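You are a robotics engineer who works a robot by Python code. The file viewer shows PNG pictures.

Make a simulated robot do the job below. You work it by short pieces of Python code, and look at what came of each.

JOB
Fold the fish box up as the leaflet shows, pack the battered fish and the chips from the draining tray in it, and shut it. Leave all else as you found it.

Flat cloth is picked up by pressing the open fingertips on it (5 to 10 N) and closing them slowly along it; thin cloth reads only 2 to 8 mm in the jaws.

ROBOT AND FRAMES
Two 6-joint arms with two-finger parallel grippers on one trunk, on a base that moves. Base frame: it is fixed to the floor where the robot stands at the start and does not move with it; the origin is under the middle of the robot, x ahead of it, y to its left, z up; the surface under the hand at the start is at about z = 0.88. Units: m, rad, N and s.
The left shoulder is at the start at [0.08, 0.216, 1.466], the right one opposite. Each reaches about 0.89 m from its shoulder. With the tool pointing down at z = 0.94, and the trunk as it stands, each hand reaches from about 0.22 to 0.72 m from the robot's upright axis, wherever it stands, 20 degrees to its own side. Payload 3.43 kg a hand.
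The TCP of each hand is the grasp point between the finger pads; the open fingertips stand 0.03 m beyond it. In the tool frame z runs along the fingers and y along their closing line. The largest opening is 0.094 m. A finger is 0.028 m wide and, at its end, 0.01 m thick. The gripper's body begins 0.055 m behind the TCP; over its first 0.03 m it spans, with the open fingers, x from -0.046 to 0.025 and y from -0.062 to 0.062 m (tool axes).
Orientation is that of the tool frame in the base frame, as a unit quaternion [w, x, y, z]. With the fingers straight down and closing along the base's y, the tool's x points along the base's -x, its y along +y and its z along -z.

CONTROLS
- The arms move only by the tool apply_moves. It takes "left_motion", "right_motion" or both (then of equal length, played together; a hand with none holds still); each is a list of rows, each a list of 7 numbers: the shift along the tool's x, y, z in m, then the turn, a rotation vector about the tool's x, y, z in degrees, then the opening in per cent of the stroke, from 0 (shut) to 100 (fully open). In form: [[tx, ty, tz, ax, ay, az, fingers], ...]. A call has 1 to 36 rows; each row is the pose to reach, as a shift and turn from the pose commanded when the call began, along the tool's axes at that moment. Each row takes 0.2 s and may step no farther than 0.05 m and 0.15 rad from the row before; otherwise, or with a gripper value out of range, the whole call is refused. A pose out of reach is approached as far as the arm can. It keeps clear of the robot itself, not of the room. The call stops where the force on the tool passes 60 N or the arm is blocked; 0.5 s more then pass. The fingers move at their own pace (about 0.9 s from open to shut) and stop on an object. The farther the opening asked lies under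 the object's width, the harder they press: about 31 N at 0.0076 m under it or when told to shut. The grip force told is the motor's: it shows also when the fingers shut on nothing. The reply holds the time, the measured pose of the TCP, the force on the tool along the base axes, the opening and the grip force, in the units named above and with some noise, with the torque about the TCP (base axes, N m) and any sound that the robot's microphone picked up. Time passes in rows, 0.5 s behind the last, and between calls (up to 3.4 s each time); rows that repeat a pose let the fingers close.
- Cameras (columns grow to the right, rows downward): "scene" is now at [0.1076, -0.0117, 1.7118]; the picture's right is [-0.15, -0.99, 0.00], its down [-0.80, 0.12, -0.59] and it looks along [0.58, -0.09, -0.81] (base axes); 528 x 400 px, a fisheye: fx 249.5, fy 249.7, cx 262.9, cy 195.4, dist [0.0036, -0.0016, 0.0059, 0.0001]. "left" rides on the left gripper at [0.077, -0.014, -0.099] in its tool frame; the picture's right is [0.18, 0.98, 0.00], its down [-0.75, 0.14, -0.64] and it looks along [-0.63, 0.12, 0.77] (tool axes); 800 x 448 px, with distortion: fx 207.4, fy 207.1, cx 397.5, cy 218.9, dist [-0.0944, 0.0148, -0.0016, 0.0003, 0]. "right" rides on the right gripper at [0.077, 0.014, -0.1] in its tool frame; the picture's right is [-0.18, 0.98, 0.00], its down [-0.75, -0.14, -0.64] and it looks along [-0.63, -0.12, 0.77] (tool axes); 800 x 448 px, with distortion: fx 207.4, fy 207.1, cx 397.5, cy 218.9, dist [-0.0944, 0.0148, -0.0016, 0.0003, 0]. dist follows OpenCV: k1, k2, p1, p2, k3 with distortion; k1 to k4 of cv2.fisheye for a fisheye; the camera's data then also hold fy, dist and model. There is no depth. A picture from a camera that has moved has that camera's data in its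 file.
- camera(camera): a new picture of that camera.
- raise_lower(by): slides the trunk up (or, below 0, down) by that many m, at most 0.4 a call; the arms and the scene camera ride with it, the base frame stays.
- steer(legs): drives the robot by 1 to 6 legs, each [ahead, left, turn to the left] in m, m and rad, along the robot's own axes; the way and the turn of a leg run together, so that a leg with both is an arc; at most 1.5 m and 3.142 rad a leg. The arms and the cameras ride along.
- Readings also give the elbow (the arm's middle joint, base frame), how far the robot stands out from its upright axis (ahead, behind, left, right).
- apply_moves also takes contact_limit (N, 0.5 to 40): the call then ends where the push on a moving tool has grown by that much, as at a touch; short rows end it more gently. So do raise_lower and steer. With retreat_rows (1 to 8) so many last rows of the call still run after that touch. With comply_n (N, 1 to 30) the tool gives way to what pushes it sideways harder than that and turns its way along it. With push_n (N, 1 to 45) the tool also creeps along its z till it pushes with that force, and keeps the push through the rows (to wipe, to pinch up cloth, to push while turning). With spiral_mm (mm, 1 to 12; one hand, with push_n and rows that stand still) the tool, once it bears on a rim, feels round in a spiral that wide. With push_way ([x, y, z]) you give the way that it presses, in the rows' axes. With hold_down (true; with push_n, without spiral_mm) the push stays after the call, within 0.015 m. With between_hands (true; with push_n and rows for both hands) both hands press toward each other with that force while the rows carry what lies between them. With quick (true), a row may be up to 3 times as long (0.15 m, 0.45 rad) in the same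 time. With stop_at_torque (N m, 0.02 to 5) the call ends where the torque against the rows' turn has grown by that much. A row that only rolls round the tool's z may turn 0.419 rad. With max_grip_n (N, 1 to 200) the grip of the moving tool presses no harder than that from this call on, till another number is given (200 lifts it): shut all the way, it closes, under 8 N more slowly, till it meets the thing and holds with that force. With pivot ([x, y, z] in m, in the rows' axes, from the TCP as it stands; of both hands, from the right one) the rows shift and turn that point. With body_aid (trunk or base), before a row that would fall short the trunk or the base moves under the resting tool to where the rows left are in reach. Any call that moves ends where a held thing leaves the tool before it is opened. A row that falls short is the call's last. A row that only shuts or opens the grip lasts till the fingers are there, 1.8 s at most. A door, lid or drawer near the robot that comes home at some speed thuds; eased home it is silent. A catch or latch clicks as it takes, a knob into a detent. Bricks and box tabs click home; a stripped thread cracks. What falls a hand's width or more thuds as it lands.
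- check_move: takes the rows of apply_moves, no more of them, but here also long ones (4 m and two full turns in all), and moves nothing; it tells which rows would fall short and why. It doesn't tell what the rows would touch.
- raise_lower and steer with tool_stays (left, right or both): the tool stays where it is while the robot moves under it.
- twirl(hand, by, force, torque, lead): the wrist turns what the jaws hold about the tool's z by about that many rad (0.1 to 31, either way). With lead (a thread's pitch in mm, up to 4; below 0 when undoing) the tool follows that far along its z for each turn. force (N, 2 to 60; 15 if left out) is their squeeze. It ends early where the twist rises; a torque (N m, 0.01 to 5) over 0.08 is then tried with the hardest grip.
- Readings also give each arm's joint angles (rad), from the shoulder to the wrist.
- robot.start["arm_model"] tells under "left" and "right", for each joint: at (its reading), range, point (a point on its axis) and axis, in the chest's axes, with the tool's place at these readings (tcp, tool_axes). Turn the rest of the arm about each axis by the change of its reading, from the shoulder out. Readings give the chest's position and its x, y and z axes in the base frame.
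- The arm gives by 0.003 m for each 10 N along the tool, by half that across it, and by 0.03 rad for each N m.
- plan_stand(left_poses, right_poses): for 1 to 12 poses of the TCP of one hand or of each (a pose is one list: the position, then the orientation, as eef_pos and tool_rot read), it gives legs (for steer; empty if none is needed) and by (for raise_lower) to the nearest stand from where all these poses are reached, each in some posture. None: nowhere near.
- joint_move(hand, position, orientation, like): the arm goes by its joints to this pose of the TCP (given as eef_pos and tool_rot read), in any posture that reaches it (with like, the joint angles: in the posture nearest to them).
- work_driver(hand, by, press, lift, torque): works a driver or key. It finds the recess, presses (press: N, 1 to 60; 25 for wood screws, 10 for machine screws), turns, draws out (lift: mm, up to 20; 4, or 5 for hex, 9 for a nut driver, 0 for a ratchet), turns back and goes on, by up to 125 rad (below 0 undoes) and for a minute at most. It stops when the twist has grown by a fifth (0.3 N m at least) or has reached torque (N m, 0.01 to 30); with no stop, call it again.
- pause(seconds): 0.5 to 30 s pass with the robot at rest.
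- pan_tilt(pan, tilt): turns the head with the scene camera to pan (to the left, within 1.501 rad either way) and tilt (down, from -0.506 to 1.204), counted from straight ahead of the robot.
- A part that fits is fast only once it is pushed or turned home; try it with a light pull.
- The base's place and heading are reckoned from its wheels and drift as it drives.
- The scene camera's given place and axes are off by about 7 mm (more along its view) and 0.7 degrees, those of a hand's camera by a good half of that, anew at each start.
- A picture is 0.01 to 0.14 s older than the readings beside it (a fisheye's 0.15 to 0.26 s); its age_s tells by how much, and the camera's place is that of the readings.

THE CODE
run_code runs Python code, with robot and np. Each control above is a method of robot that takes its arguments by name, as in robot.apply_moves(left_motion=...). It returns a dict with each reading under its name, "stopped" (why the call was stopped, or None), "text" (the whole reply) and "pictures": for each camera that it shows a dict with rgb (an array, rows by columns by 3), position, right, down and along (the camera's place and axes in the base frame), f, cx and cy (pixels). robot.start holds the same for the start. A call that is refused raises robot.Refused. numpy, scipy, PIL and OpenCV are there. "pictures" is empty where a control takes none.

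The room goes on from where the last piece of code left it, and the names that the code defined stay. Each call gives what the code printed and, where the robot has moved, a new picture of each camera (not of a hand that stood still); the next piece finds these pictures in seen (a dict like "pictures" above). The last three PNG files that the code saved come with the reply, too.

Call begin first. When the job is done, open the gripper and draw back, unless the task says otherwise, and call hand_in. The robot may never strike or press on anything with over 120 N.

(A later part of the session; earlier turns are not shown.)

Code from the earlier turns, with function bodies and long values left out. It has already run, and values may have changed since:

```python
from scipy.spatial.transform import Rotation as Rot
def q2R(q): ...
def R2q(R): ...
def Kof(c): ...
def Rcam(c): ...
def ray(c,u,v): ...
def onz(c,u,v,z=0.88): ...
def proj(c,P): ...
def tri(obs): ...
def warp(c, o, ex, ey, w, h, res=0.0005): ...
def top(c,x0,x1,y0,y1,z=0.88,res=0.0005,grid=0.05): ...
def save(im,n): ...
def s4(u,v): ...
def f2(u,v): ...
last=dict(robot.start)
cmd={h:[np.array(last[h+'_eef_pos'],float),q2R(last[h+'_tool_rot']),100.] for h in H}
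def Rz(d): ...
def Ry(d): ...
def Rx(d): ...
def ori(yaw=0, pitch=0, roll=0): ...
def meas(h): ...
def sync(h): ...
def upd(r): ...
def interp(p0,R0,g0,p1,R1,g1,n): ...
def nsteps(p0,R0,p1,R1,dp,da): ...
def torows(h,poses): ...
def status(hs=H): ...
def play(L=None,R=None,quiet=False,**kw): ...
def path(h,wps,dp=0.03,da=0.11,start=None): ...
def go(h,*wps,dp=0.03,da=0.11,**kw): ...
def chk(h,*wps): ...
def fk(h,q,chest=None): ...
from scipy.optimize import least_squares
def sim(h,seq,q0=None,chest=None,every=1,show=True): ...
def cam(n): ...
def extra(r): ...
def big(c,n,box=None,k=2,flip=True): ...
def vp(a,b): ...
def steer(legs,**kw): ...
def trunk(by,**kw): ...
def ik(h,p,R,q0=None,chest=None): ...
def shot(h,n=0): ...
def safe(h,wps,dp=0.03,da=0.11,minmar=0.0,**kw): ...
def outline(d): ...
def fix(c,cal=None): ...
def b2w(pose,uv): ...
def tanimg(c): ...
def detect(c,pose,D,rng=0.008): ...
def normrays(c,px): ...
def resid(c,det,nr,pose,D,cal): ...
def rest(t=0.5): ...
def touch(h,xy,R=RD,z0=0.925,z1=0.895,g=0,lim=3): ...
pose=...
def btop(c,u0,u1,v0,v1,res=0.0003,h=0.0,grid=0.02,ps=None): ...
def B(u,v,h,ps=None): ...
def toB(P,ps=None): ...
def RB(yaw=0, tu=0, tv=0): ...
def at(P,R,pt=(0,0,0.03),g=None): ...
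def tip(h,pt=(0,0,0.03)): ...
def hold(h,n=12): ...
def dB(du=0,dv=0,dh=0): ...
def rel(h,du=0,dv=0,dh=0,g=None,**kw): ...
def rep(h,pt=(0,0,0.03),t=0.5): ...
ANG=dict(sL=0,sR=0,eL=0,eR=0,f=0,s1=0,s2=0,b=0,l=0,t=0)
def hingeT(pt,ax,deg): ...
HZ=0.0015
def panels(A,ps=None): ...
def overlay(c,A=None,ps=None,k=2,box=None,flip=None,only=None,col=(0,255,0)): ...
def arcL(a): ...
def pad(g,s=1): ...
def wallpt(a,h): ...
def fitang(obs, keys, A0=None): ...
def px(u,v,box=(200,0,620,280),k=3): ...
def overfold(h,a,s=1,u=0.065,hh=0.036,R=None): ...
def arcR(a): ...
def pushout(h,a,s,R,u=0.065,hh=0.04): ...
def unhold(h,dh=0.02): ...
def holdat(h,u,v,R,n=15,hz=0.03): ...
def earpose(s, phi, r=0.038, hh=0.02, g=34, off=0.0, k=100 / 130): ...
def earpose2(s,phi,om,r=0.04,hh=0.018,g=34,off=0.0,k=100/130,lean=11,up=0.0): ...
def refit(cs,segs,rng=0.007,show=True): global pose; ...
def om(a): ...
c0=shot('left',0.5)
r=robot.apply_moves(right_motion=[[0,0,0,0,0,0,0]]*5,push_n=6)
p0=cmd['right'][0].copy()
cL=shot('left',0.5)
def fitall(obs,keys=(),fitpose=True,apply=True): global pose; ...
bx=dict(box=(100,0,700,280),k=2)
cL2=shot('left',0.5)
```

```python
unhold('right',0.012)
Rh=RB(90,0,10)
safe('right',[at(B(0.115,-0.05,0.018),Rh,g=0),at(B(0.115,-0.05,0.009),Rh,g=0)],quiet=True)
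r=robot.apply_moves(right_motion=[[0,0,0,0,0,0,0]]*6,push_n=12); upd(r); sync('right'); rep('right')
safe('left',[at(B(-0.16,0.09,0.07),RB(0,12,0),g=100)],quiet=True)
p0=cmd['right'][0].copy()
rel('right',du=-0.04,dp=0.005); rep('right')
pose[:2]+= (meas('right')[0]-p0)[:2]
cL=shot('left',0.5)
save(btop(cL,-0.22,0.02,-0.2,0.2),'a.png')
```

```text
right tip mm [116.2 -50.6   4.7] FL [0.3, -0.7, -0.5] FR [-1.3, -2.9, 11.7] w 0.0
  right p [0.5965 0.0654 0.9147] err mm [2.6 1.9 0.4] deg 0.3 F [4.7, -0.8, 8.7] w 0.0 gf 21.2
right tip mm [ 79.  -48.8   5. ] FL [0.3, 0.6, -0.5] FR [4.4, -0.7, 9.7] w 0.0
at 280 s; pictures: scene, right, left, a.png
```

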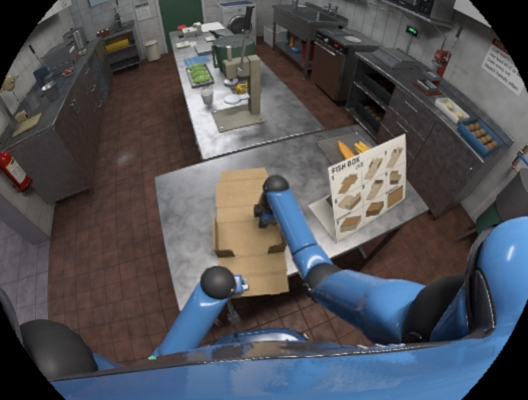

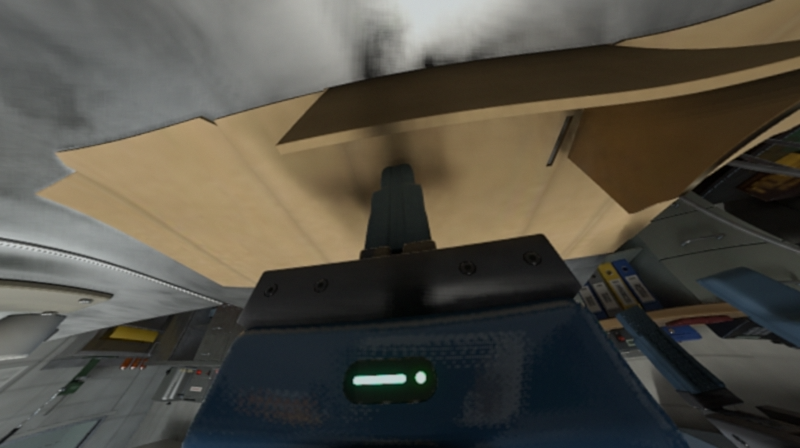

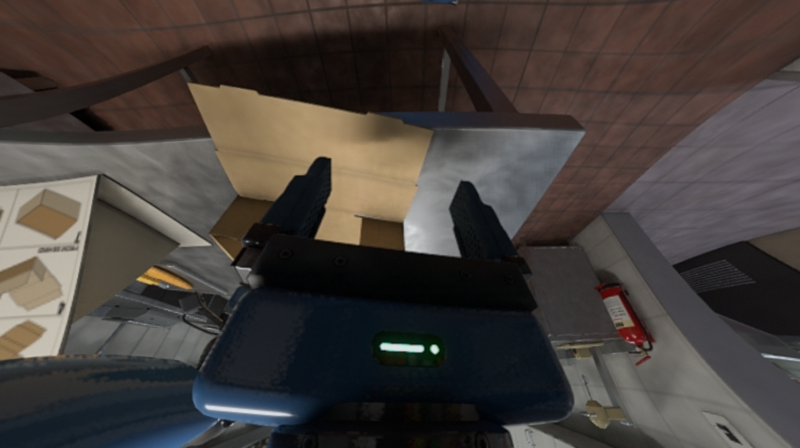

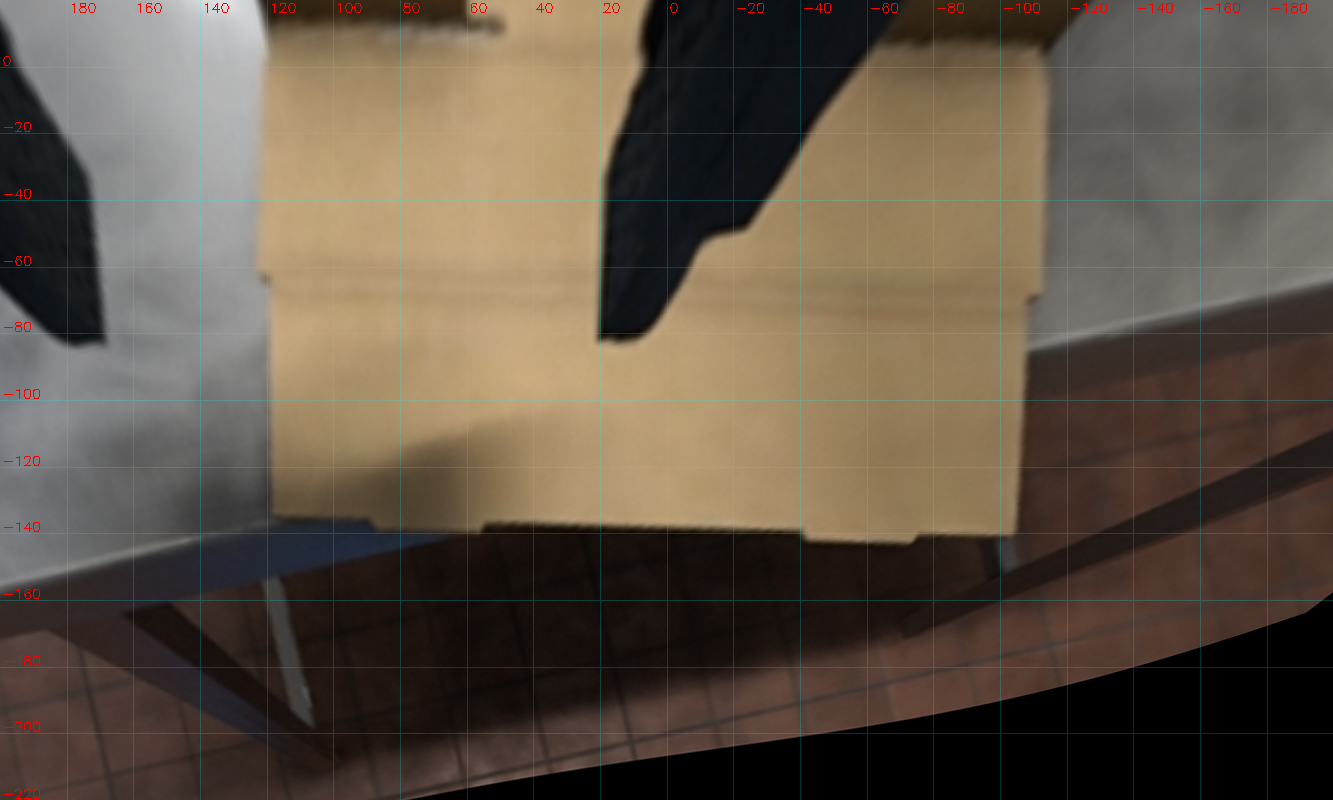

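```python
pose[:2]+=dB(0.006,0.004)[:2]; pose[2]-=np.radians(1.4)
refit([cL],[4,5,6,7]); print(pose,np.degrees(pose[2]))
def chainT(f,s1,s2):
    return hingeT((0,0,HZ),(0,1,0),f)@hingeT((-.0705,0,HZ),(0,1,0),s1)@hingeT((-.0775,0,HZ),(0,1,0),s2)
def chainP(f,s1,s2,u=-0.144,z=0.0,v=0.03): return (chainT(f,s1,s2)@[u,v,z,1])[:3]
RF=RB(-90,18,-4)
print(RF)
VF=0.03
def liftpose(f,sp,R=RF,g=100,dz=0.012):
    # trailing pad (tool -y side), card edge dz above the tip
    return at(B(*chainP(f,sp,sp,v=VF)),R,(0,-0.00047*g,0.03-dz),g)
w0=liftpose(0,0); pre=(w0[0]+dB(-0.008,0,0),RF,100)
wp=[(pre[0]+[0,0,0.05],RF,100),pre]+[liftpose(f,min(8,2+f*0.3)) for f in range(0,81,5)]
s=path('left',wp); sim('left',s)
print(robot.check_move(left_motion=torows('left',s[:36]))['text'])
```

```text
refit [[0, 0, 0, 0, 7, 5, 0, 0, 0, 0, 0, 0, 0, 0, 0, 4, 5, 2, 2, 0, 0, 0]] rms 0.44 shift mm [ 0.3 -0.5] deg -0.07
[ 0.4866  0.1241 -0.0211  0.882 ] -1.2086701825907917
[[ 0.021   0.9513  0.3075]
 [ 0.9973  0.0015 -0.0728]
 [-0.0698  0.3083 -0.9487]]
left rows 34 worst margin,row,joint (0.193, 31, 5) err 0.0000 jump 0.10 q end [-0.52  0.17  0.    1.95 -0.09 -1.81 -1.09]
every row is in reach
at 280 s; pictures: scene
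```

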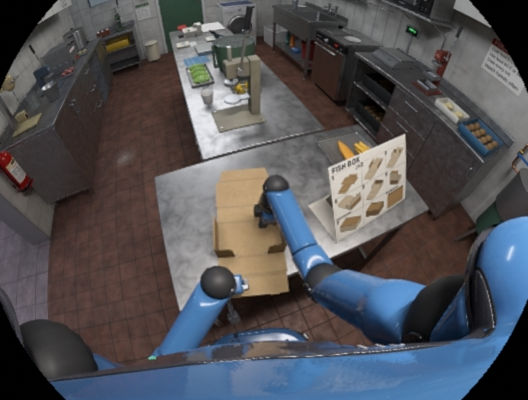

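```python
hold('right',26)
safe('left',wp[:2],dp=0.02,quiet=True); rep('left',(0,-0.047,0.018))
safe('left',[w0],dp=0.003,quiet=True); rep('left',(0,-0.047,0.018),0)
for i in range(6):
    if last['left_force'][0]<-4: break
    rel('left',du=0.0015,quiet=True); rep('left',(0,-0.047,0.018),0)
offF=cmd['left'][0]-w0[0]; print(offF)
def lp(f,sp,off=0):
    p,R,g=liftpose(f,sp); a=np.radians(f); return (p+dB(np.cos(a),0,-np.sin(a))*off,R,g)
o=np.linalg.norm(offF)
safe('left',[lp(f,sp,o) for f,sp in ((2,2),(5,4),(9,6),(14,8),(19,9),(24,10),(30,10),(35,10))],quiet=True); rep('left',(0,-0.047,0.018),0)
cL=shot('left')
save(overlay(cL,dict(f=35,s1=10,s2=10),k=2,box=(100,0,700,280)),'a.png')
```

```text
hold right  [ 0.1113 -0.0513  0.0047] [1.8, -3.1, 25.0]
left tip mm [-151.4   29.1   -0.3] FL [-0.3, 0.1, -0.7] FR [1.3, -3.1, 26.0] w 0.0936
left tip mm [-144.7   27.6   -0.7] FL [-3.0, 0.5, -0.8] FR [1.1, -3.1, 24.8] w 0.0941
left tip mm [-146.    29.5   -2.1] FL [-6.0, 0.8, -0.8] FR [1.6, -3.1, 23.9] w 0.0941
[ 0.0015 -0.      0.    ]
left tip mm [-101.6   29.3  100. ] FL [-1.5, -0.5, -1.4] FR [1.4, -1.8, 25.7] w 0.0938
at 289 s; pictures: scene, left, a.png
```

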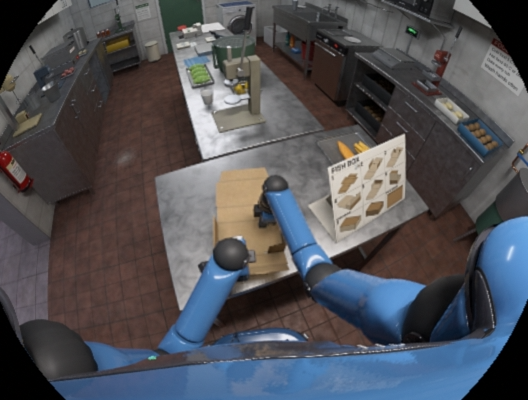

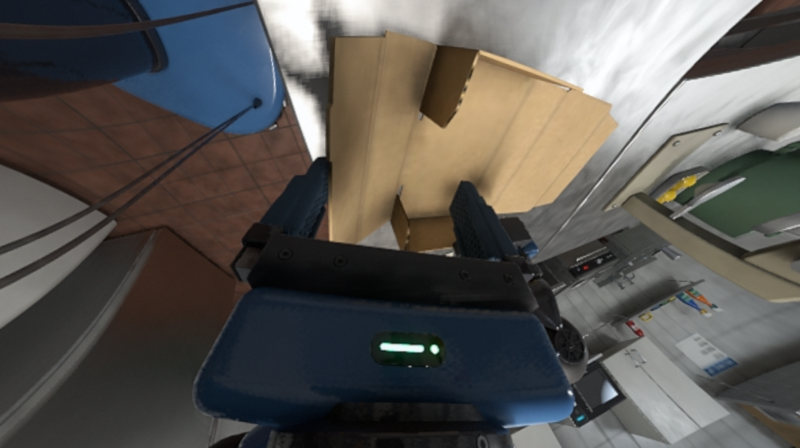

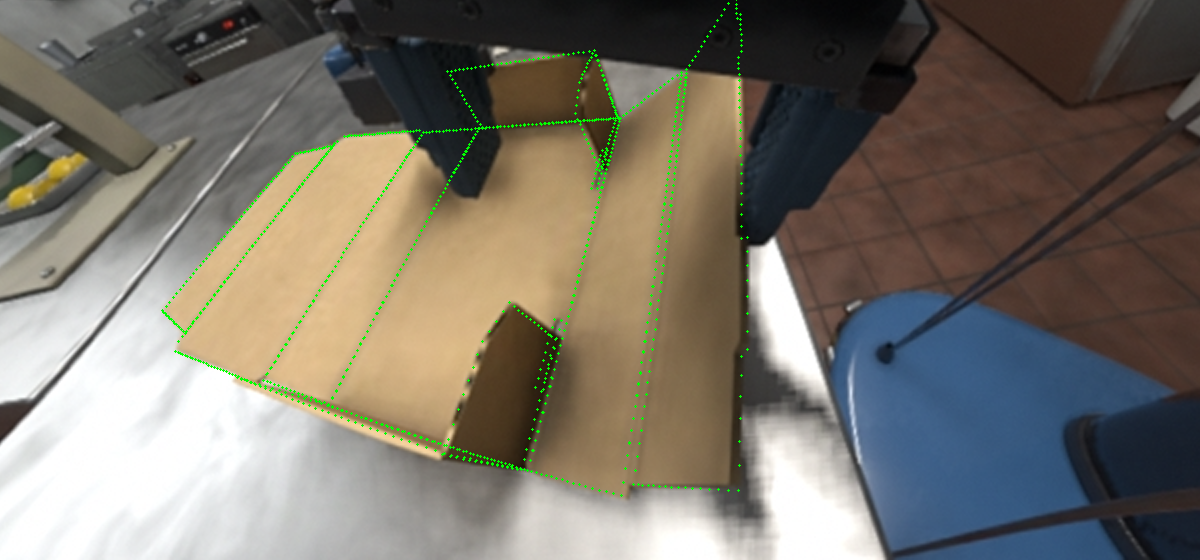

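```python
def facepose(f,sp,R=RF,g=100,u=-0.126,side=-1,yoff=0.0):
    return at(B(*chainP(f,sp,sp,u=u,v=VF)),R,(0,side*(0.00047*g+yoff),0.03),g)
safe('left',[lp(40,10,0.004),lp(45,10,0.005),lp(50,10,0.006)]+[facepose(f,8) for f in (58,64,70,76,82,88)],quiet=True); rep('left',(0,-0.047,0.03),0)
cL=shot('left')
save(overlay(cL,dict(f=88,s1=8,s2=8),k=2,box=(100,0,700,280)),'a.png')
```

```text
left tip mm [  8.1  29.2 125.8] FL [-0.9, -0.2, 0.1] FR [1.1, -1.8, 25.4] w 0.0938
at 291 s; pictures: scene, left, a.png
```

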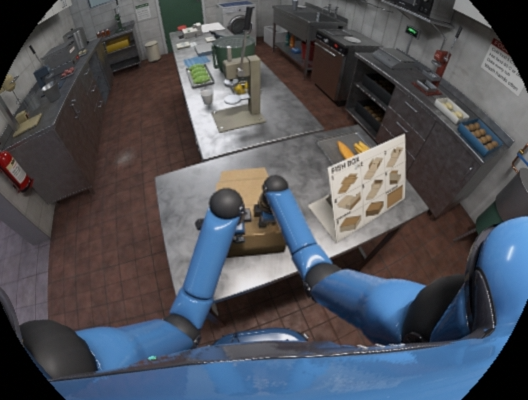

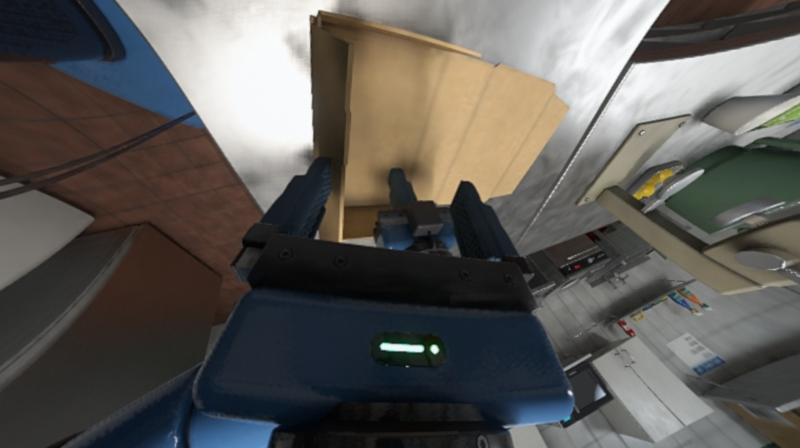

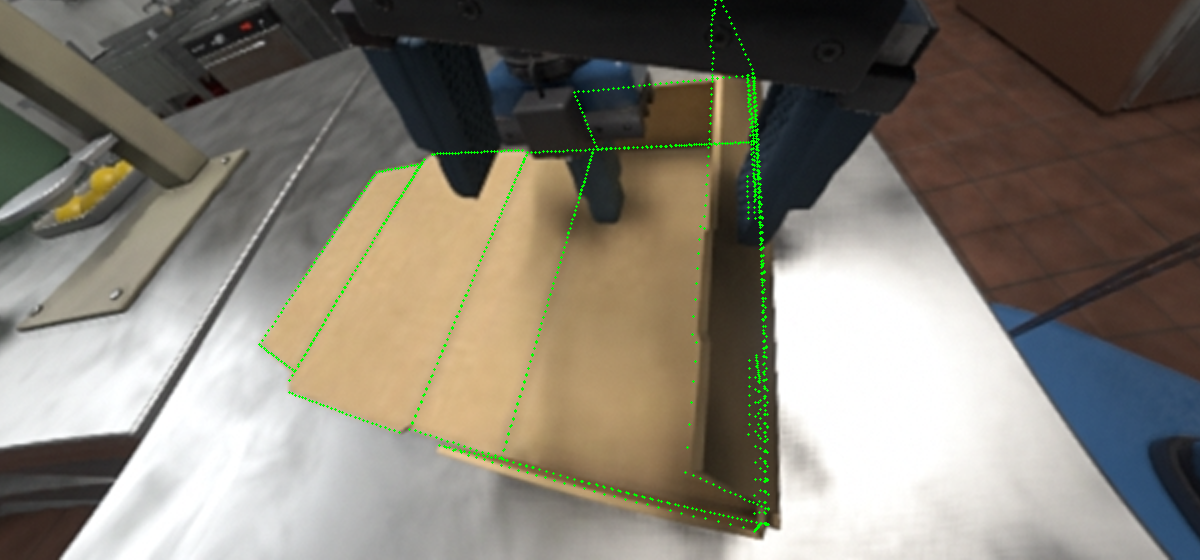

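```python
for tu,tv,v in ((-20,10,-0.055),(-24,8,-0.06),(-20,5,-0.07)):
    p,R,g=at(B(0.115,v,0.006),RB(90,tu,tv))
    q,e,m=ik('right',p,R); print(tu,np.round(q,2),e)
    corners=[toB(p+R@np.array([x,y,z])) for x in (-0.046,0.025) for y in (-0.062,0.062) for z in (-0.055,-0.085)]
    print(min(np.hypot(c[0]-0.005,c[2]-0.076) for c in corners),min(c[2] for c in corners),[np.round(c,3) for c in corners if c[2]<0.075])
```

```text
-20 [-0.16  0.76  0.    0.5   0.23 -1.59 -1.45] 2.502171402373583e-14
0.08464949104747346 0.059436111214509424 [array([ 0.202, -0.02 ,  0.072]), array([ 0.202, -0.09 ,  0.059])]
-24 [-0.17  0.9   0.    0.22  0.2  -1.5  -1.47] 0.006209131577906849
0.09240177987676801 0.054444083418468736 [array([ 0.206, -0.022,  0.064]), array([ 0.206, -0.092,  0.054])]
-20 [-0.17  0.76  0.    0.52  0.15 -1.61 -1.41] 4.938052263450957e-15
0.08569433737233052 0.06226647848551181 [array([ 0.202, -0.029,  0.068]), array([ 0.202, -0.1  ,  0.062])]
at 291 s; pictures: none, as the robot has not moved
```

```python
p,R=meas('right'); R1=RB(90,-19,10)
rv=Rot.from_matrix(R.T@R1).as_rotvec(degrees=True); print(rv)
rows=[[0,0,0,0,0,0,0]]*3+[[0,0,0,*map(float,rv*t),0] for t in np.linspace(0.1,1,10)]
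r=robot.apply_moves(right_motion=rows,push_n=10,pivot=[0,0,0.03]); upd(r); print(extra(r),r['stopped']); sync('right'); rep('right')
hold('right',24)
cL=shot('left')
save(overlay(cL,dict(f=88,s1=8,s2=8),k=2,box=(100,0,700,280)),'a.png')
```

```text
[-19.7426  -0.8234   1.4093]
 None
right tip mm [111.3 -51.5   6.4] FL [-0.5, -0.3, 0.5] FR [2.5, 1.2, 10.6] w 0.0
hold right  [ 0.1113 -0.0515  0.0058] [2.2, -2.4, 23.3]
at 296 s; pictures: scene, right, a.png
```

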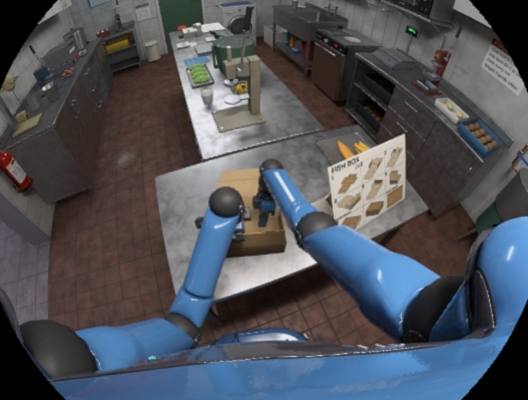

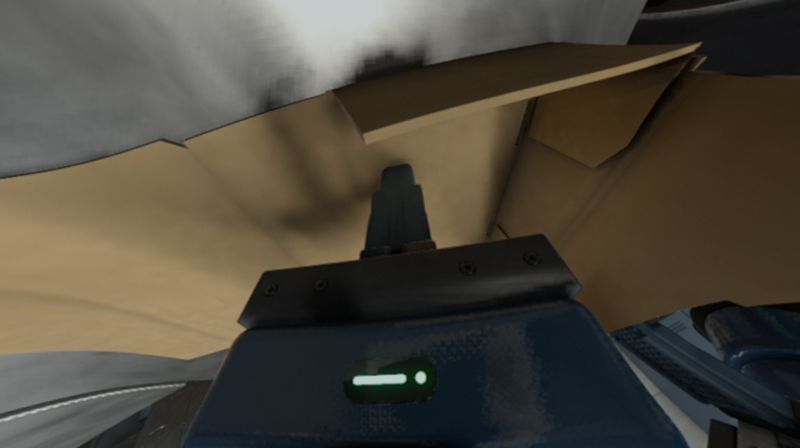

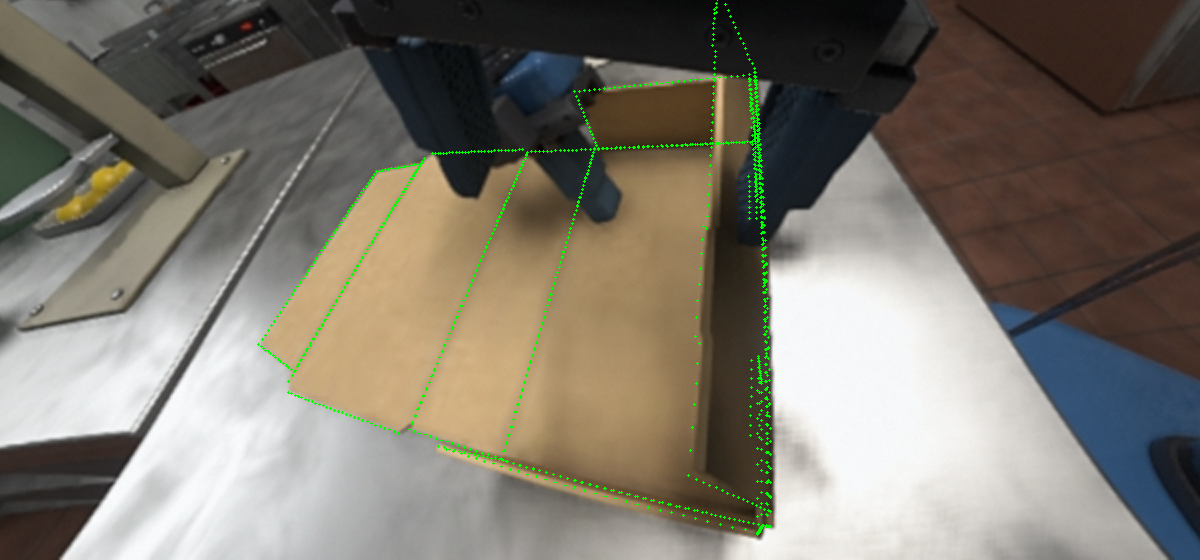

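```python
def fp(sp,lean,g,f=90,yoff=0): return facepose(f,sp,RB(-90,lean,-4),g,u=-0.124,yoff=yoff)
seq=[fp(12,17,90),fp(16,16,80),fp(20,15,70),fp(24,14,60),fp(28,13,55)]
safe('left',seq,dp=0.004,quiet=True); rep('left',(0,-0.00047*55,0.03),0)
seq=[fp(32,12,55),fp(36,11,55),fp(40,10,55),fp(45,9,55,yoff=0.003)]
safe('left',seq,dp=0.005,quiet=True); rep('left',(0,-0.00047*55,0.03),0)
cL=shot('left');cR=shot('right')
save(overlay(cL,dict(f=90,s1=45,s2=45),k=2,box=(100,0,700,280)),'a.png')
save(overlay(cR,dict(f=90,s1=45,s2=45),k=2,box=(200,0,800,280)),'b.png')
```

```text
left tip mm [ 39.7  28.9 108.2] FL [-0.6, 0.0, 4.3] FR [4.5, -3.5, 23.5] w 0.0515
left tip mm [52.  28.3 81.4] FL [-3.5, -1.0, 3.2] FR [4.9, -3.2, 22.7] w 0.0516
at 300 s; pictures: scene, left, a.png, b.png
```

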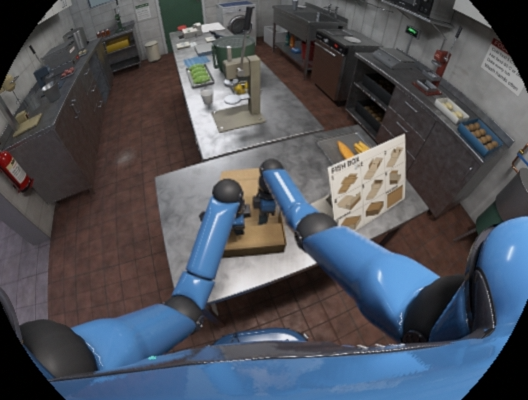

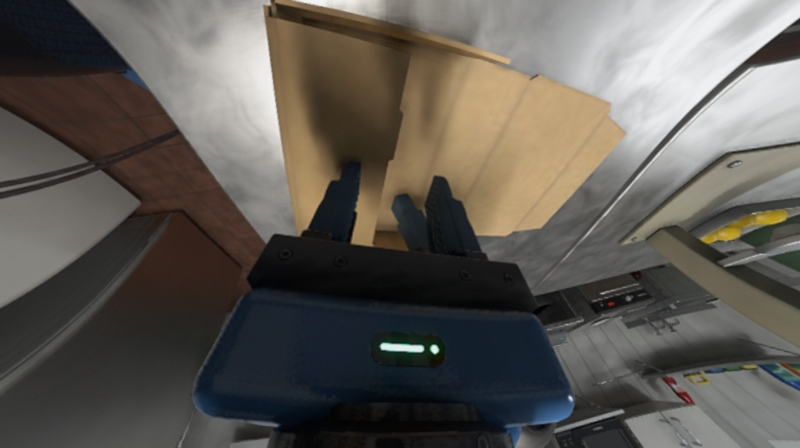

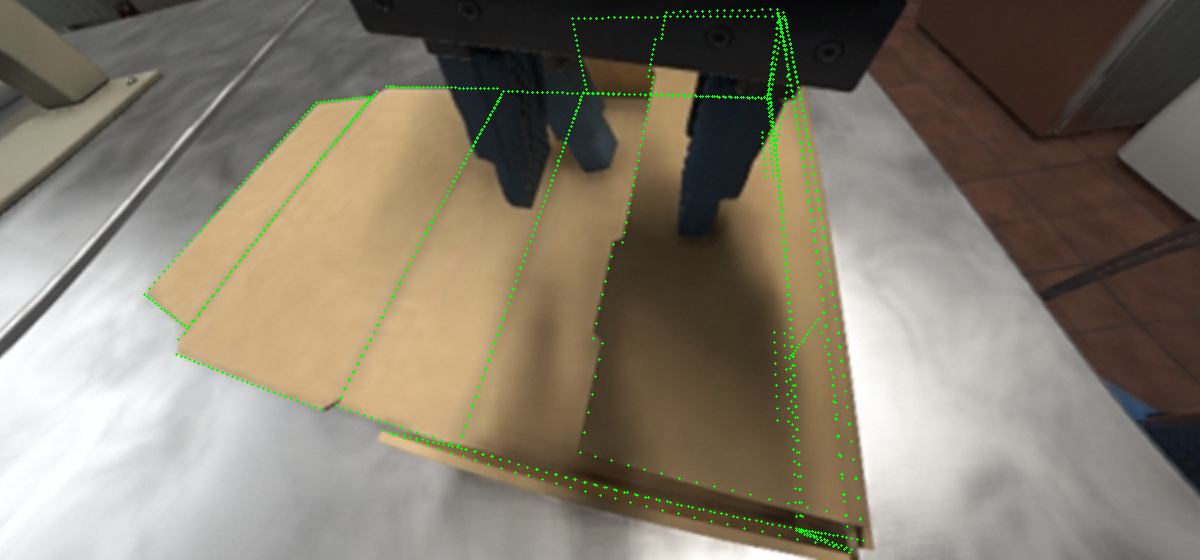

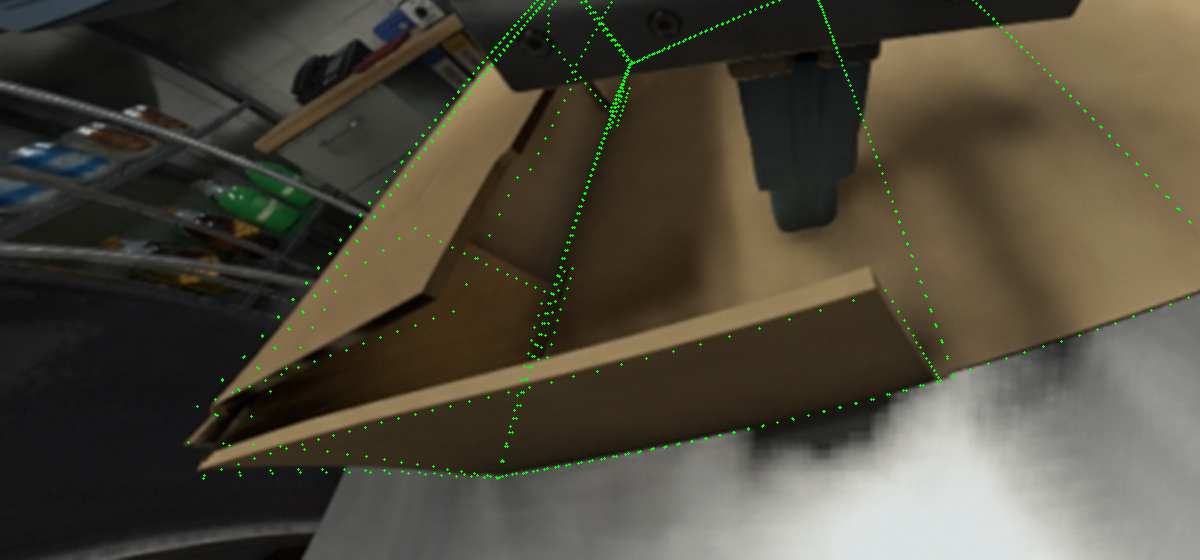

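```python
seq=[fp(50,7,55,yoff=0.006),fp(55,5,55,yoff=0.008),fp(60,4,55,yoff=0.008)]
safe('left',seq,dp=0.005,quiet=True); rep('left',(0,-0.00047*55,0.03),0)
cR=shot('right'); save(overlay(cR,dict(f=90,s1=60,s2=60),k=2,box=(200,0,800,280)),'b.png')
seq=[fp(52,6,55,yoff=0.007),fp(45,9,55,yoff=0.003),fp(38,11,55,f=84),fp(34,14,55,f=75),fp(32,16,55,f=66),fp(28,18,55,f=58),fp(22,18,55,f=52)]
safe('left',seq,dp=0.008,quiet=True); rep('left',(0,-0.00047*55,0.03),0)
rel('left',dh=0.02,g=100,quiet=True)
cL=shot('left',0.5)
save(overlay(cL,dict(f=60,s1=33,s2=33),k=2,box=(100,0,700,280)),'a.png')
```

```text
left tip mm [55.9 27.7 58. ] FL [-1.8, -0.1, 6.6] FR [5.7, -3.9, 23.4] w 0.0519
left tip mm [-42.6  29.8 110.7] FL [0.0, -0.4, -0.6] FR [2.7, -2.5, 24.9] w 0.0512
at 308 s; pictures: scene, left, b.png, a.png
```

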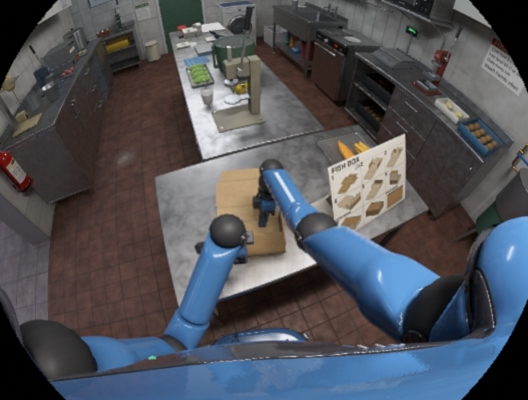

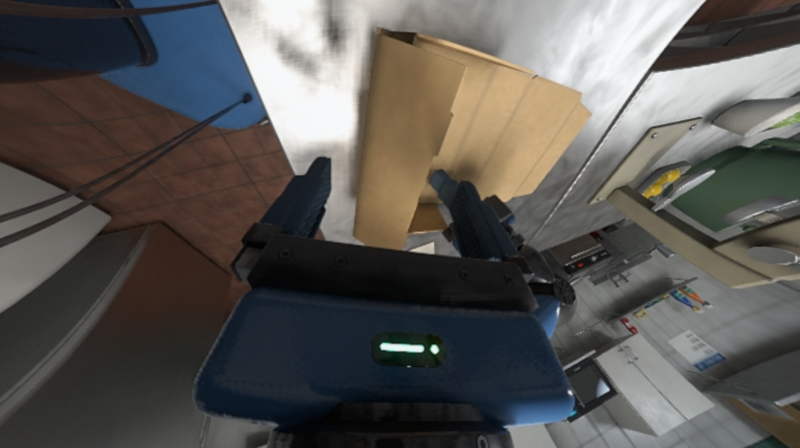

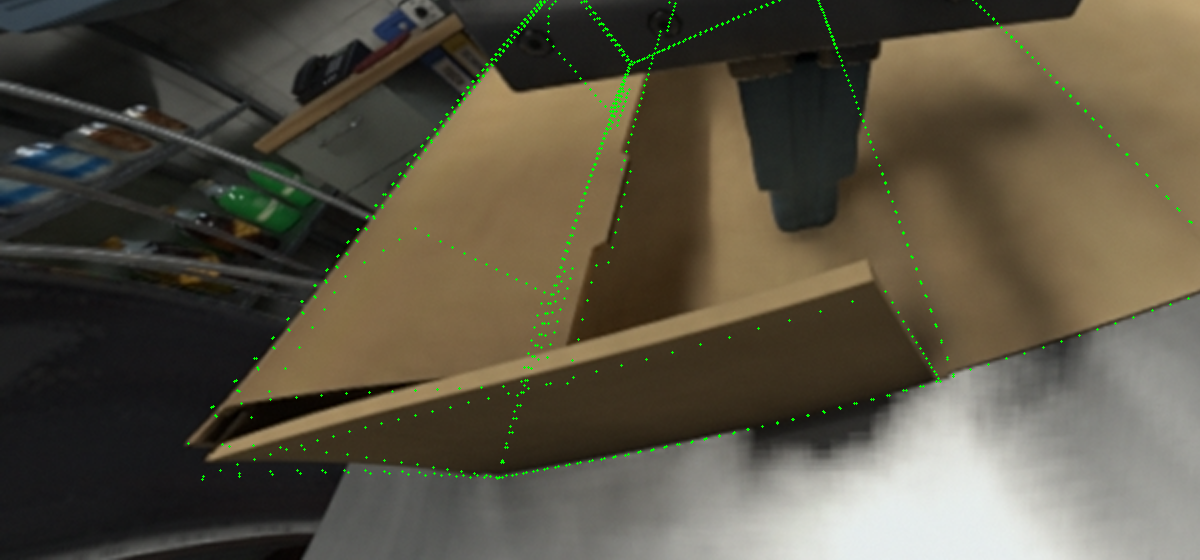

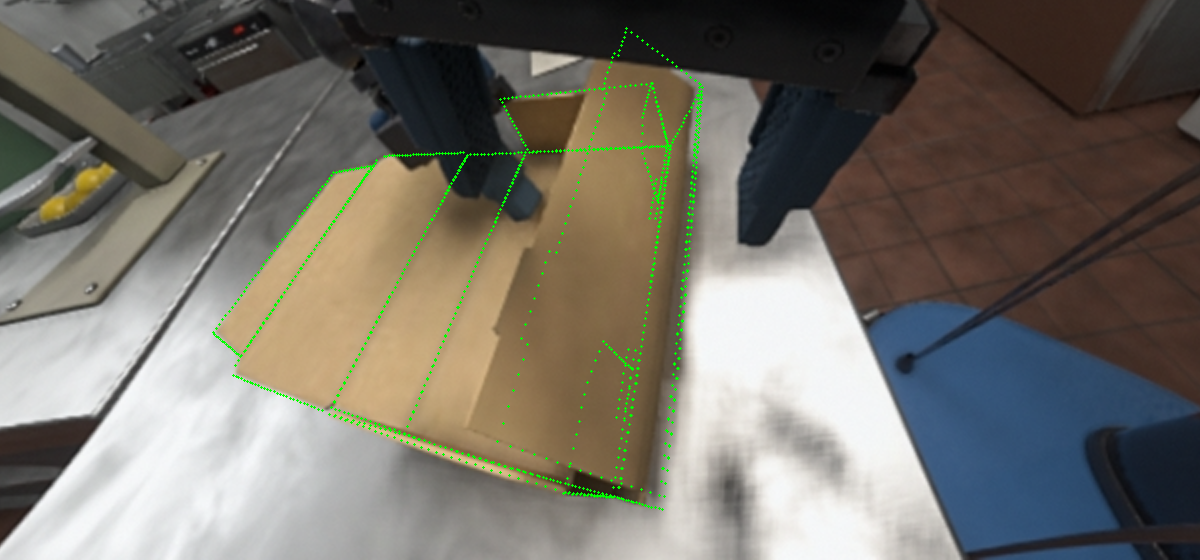

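```python
ANG.update(f=65,s1=38,s2=38)
r_=fitang([(cL,'s2',2,*px(469,428,**bx)),(cL,'f',2,*px(645,503,**bx)),(cL,'s2',5,*px(493,330,**bx)),(cL,'s2',8,*px(523,250,**bx))],['f','s2'],ANG)
ANG.update(r_)
save(overlay(cL,k=3,box=(250,0,600,280)),'a.png')
for f,sp in ((ANG['f'],(38+ANG['s2'])/2),(90,45),(90,60),(90,75),(90,85),(90,90)):
    print(f,sp,chainP(f,sp,sp,u=-0.124),chainP(f,sp,sp,u=-0.147))
```

```text
{'f': np.float64(78.0), 's2': np.float64(79.8)} res [ -4.2  -6.8  21.    4.2 -12.6  11.1 -21.3  40.1]
77.96178500802044 58.92040073036693 [0.0356 0.03   0.064 ] [0.0577 0.03   0.0578]
90 45 [0.0514 0.03   0.0784] [0.0744 0.03   0.0784]
90 60 [0.0471 0.03   0.0535] [0.067 0.03  0.042]
90 75 [0.0313 0.03   0.0343] [0.0428 0.03   0.0144]
90 85 [0.0165 0.03   0.0271] [0.0205 0.03   0.0044]
90 90 [0.0085 0.03   0.0255] [0.0085 0.03   0.0025]
at 308 s; pictures: a.png
```

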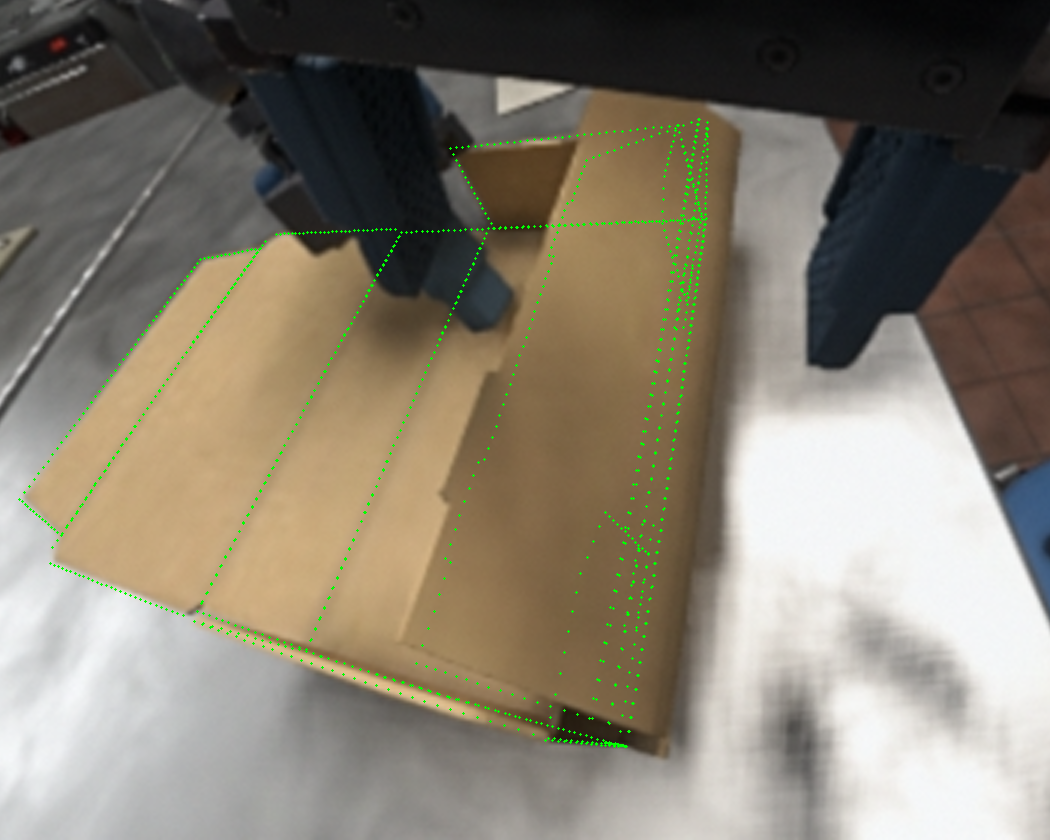

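```python
ANG.update(f=65,s1=38,s2=38)
r_=fitang([(cL,'s2',2,*px(469,428,**bx)),(cL,'f',2,*px(645,503,**bx)),(cL,'s2',4,*px(493,330,**bx)),(cL,'s2',5,*px(523,250,**bx))],['f','s2'],ANG)
ANG.update(r_)
save(overlay(cL,k=3,box=(250,0,600,280)),'a.png')
print(chainP(ANG['f'],38,ANG['s2'],u=-0.124),chainP(ANG['f'],38,ANG['s2'],u=-0.147))
```

```text
{'f': np.float64(65.8), 's2': np.float64(26.0)} res [ 1.  -2.2  0.8 -0.9 -0.1 -1.5 -0.5  0.6]
[0.0014 0.03   0.1093] [0.0161 0.03   0.127 ]
at 308 s; pictures: a.png
```

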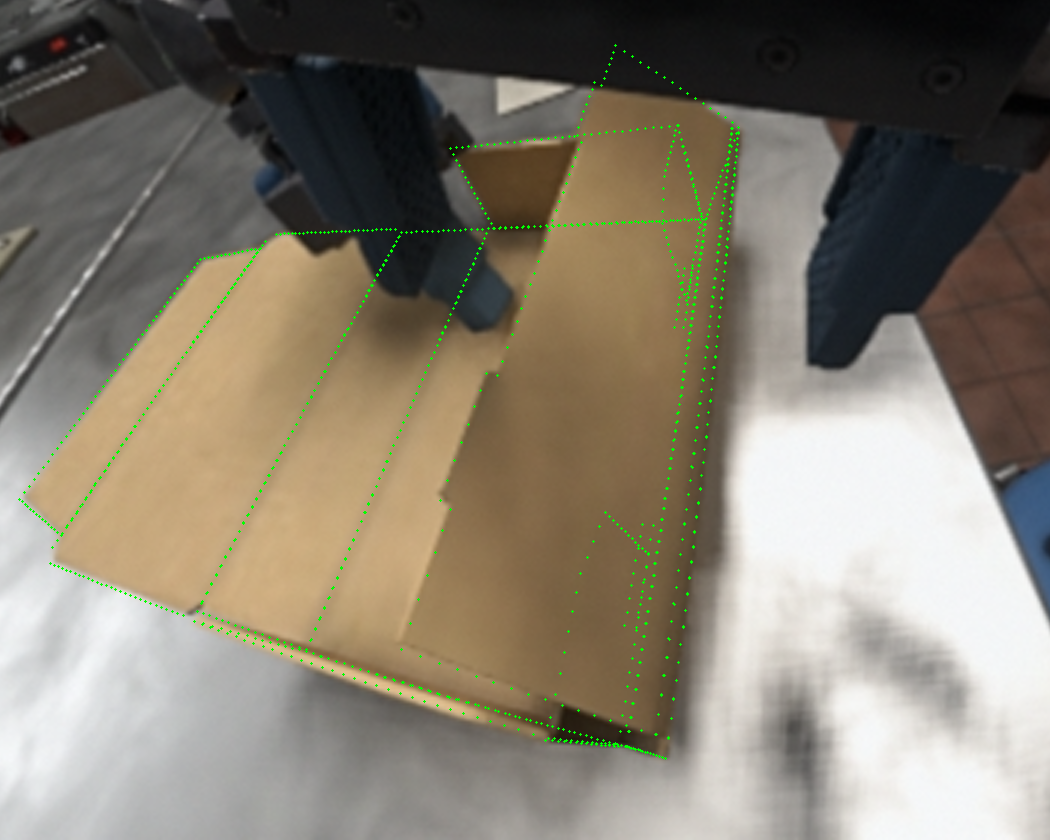

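```python
def fq(f,sp,lean,g,u=-0.126,yoff=0.007,up=0.0):
    p,R,g=facepose(f,sp,RB(-90,lean,-3),g,u=u,side=1,yoff=yoff); return (p+[0,0,up],R,g)
w=fq(60,27,16,80)
safe('left',[(w[0]+dB(-0.01,0,0.03),w[1],80),w],dp=0.02,quiet=True); rest()
seq=[fq(66,32,15,80),fq(74,33,14,80),fq(82,35,12,80),fq(89,38,10,80),fq(90,42,8,80),fq(90,46,6,80,u=-0.124,yoff=0.005)]
safe('left',seq,dp=0.006,quiet=True); rep('left',(0,0.00047*80,0.03),0)
cL=shot('left');cR=shot('right')
save(overlay(cL,dict(f=90,s1=46,s2=46),k=2,box=(100,0,700,280)),'a.png')
save(overlay(cR,dict(f=90,s1=46,s2=46),k=2,box=(200,0,800,280)),'b.png')
```

```text
left tip mm [47.5 29.  76.5] FL [-1.1, 1.0, 1.5] FR [4.3, -3.0, 23.6] w 0.0748
at 314 s; pictures: scene, left, a.png, b.png
```

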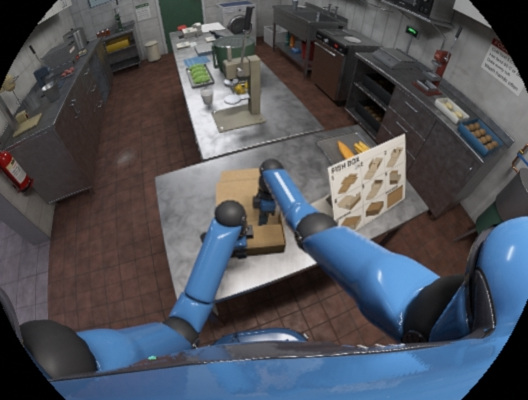

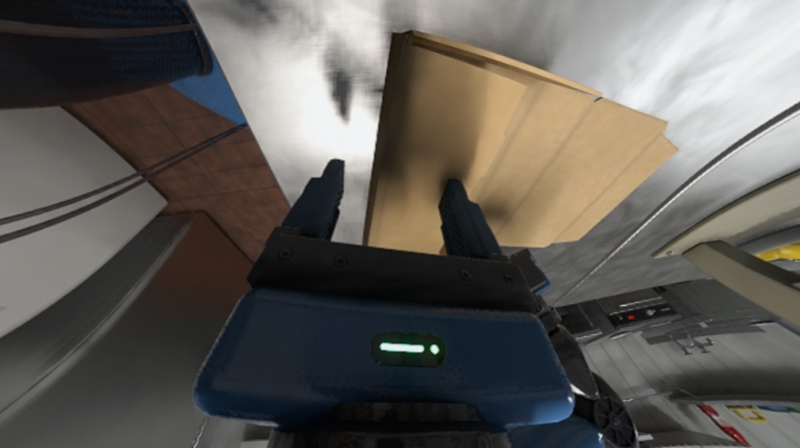

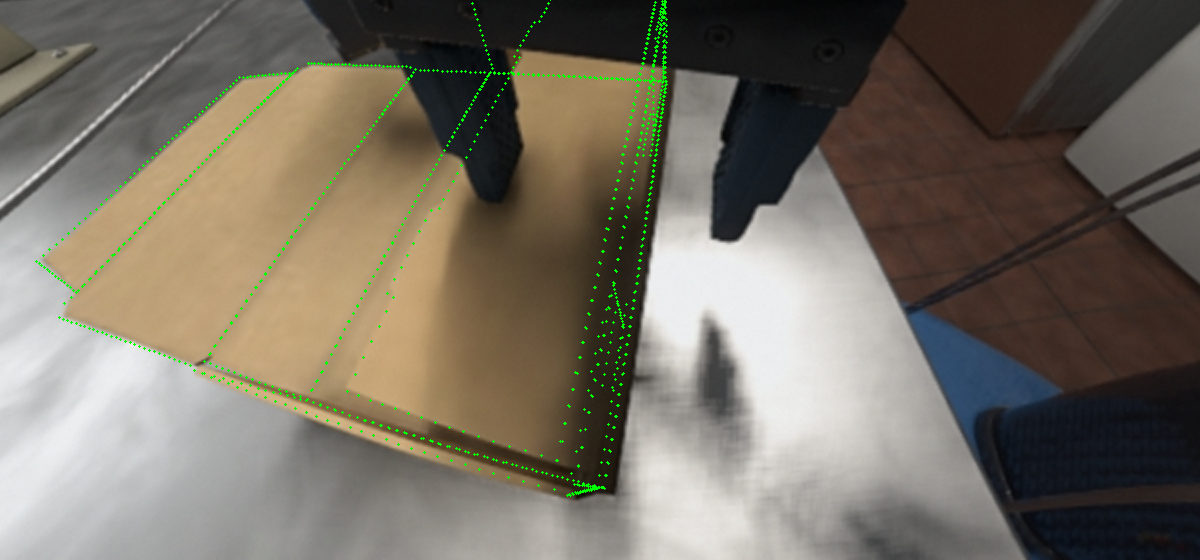

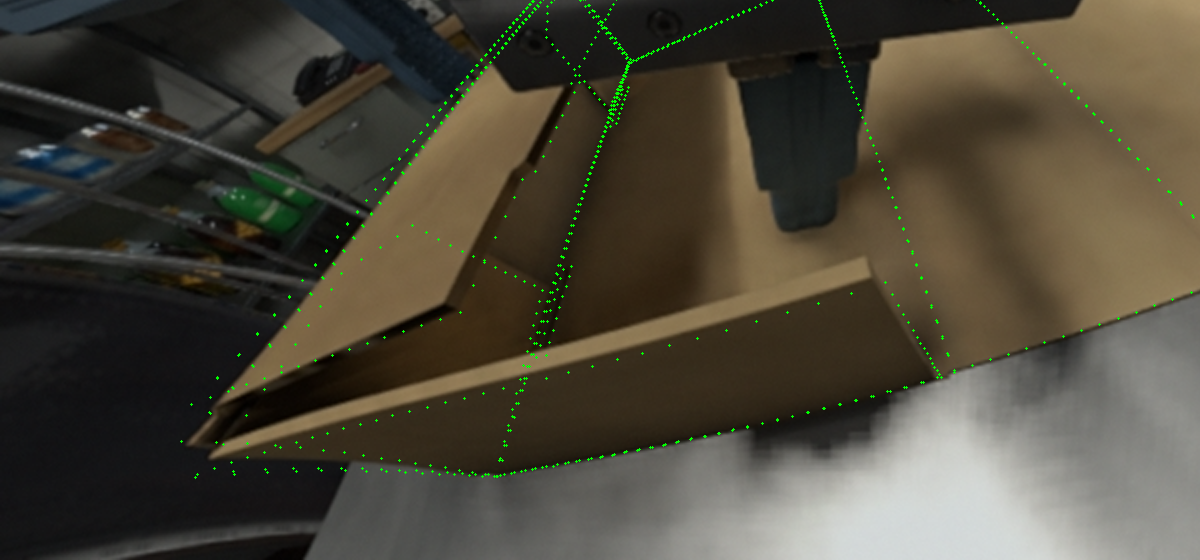

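```python
def pinchpose(sp,lean,back=-0.002,um=-0.120):
    P=chainP(90,sp,sp,u=um,v=VF); w=(P[0]-back)/np.cos(np.radians(lean)); g=w/0.00094
    return at(B(*P),RB(-90,lean,-3),(0,w/2,0.03),g)
for sp,lean,back in ((51,5,-0.018),(56,5,-0.008),(61,4,-0.003),(66,4,-0.002),(71,3,-0.002),(76,2,-0.002),(80,2,-0.002)):
    w=pinchpose(sp,lean,back)
    r=play(L=path('left',[w],0.004)+[w],quiet=True)
    rep('left',(0,0.00047*w[2],0.03),0); print('   sp',sp,'g %.0f'%w[2],'gf',last['left_finger_force'],extra(r))
    if np.linalg.norm(last['left_force'])>14: break
cL=shot('left');cR=shot('right')
save(overlay(cL,dict(f=90,s1=sp,s2=sp),k=2,box=(100,0,700,280)),'a.png')
save(overlay(cR,dict(f=90,s1=sp,s2=sp),k=2,box=(200,0,800,280)),'b.png')
```

```text
left tip mm [47.6 29.8 70. ] FL [0.0, -0.4, 2.9] FR [3.4, -2.5, 24.0] w 0.0661
   sp 51 g 70 gf 0.3 
left tip mm [46.2 29.5 63.7] FL [0.3, 0.5, 2.8] FR [3.5, -3.1, 22.5] w 0.0542
   sp 56 g 57 gf 0.6 
left tip mm [42.4 29.  57.3] FL [-2.4, 1.7, 5.4] FR [4.2, -2.4, 21.8] w 0.0462
   sp 61 g 49 gf 0.5 
left tip mm [38.5 28.4 50.4] FL [-1.9, 0.0, 5.2] FR [5.3, -2.5, 22.9] w 0.0425
   sp 66 g 44 gf 4.0 
STOPPED stopped in row 3 (left hand): the held thing left the tool; the commanded pose is now the measured one
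left tip mm [31.3 28.5 46. ] FL [-4.2, 0.3, 0.7] FR [4.7, -2.3, 23.1] w 0.0355
   sp 71 g 38 gf 3.9 stopped in row 3 (left hand): the held thing left the tool; the commanded pose is now the measured one
left tip mm [26.2 30.1 42.4] FL [-8.4, -2.4, 10.9] FR [4.4, -2.8, 23.5] w 0.0319
   sp 76 g 32 gf 6.7 
STOPPED stopped in row 2 (left hand): the held thing left the tool; the commanded pose is now the measured one
left tip mm [21.5 29.6 36.7] FL [-0.5, 0.7, 3.9] FR [1.6, -3.4, 26.1] w 0.0249
   sp 80 g 26 gf 2.4 stopped in row 2 (left hand): the held thing left the tool; the commanded pose is now the measured one
at 322 s; pictures: scene, left, a.png, b.png
```

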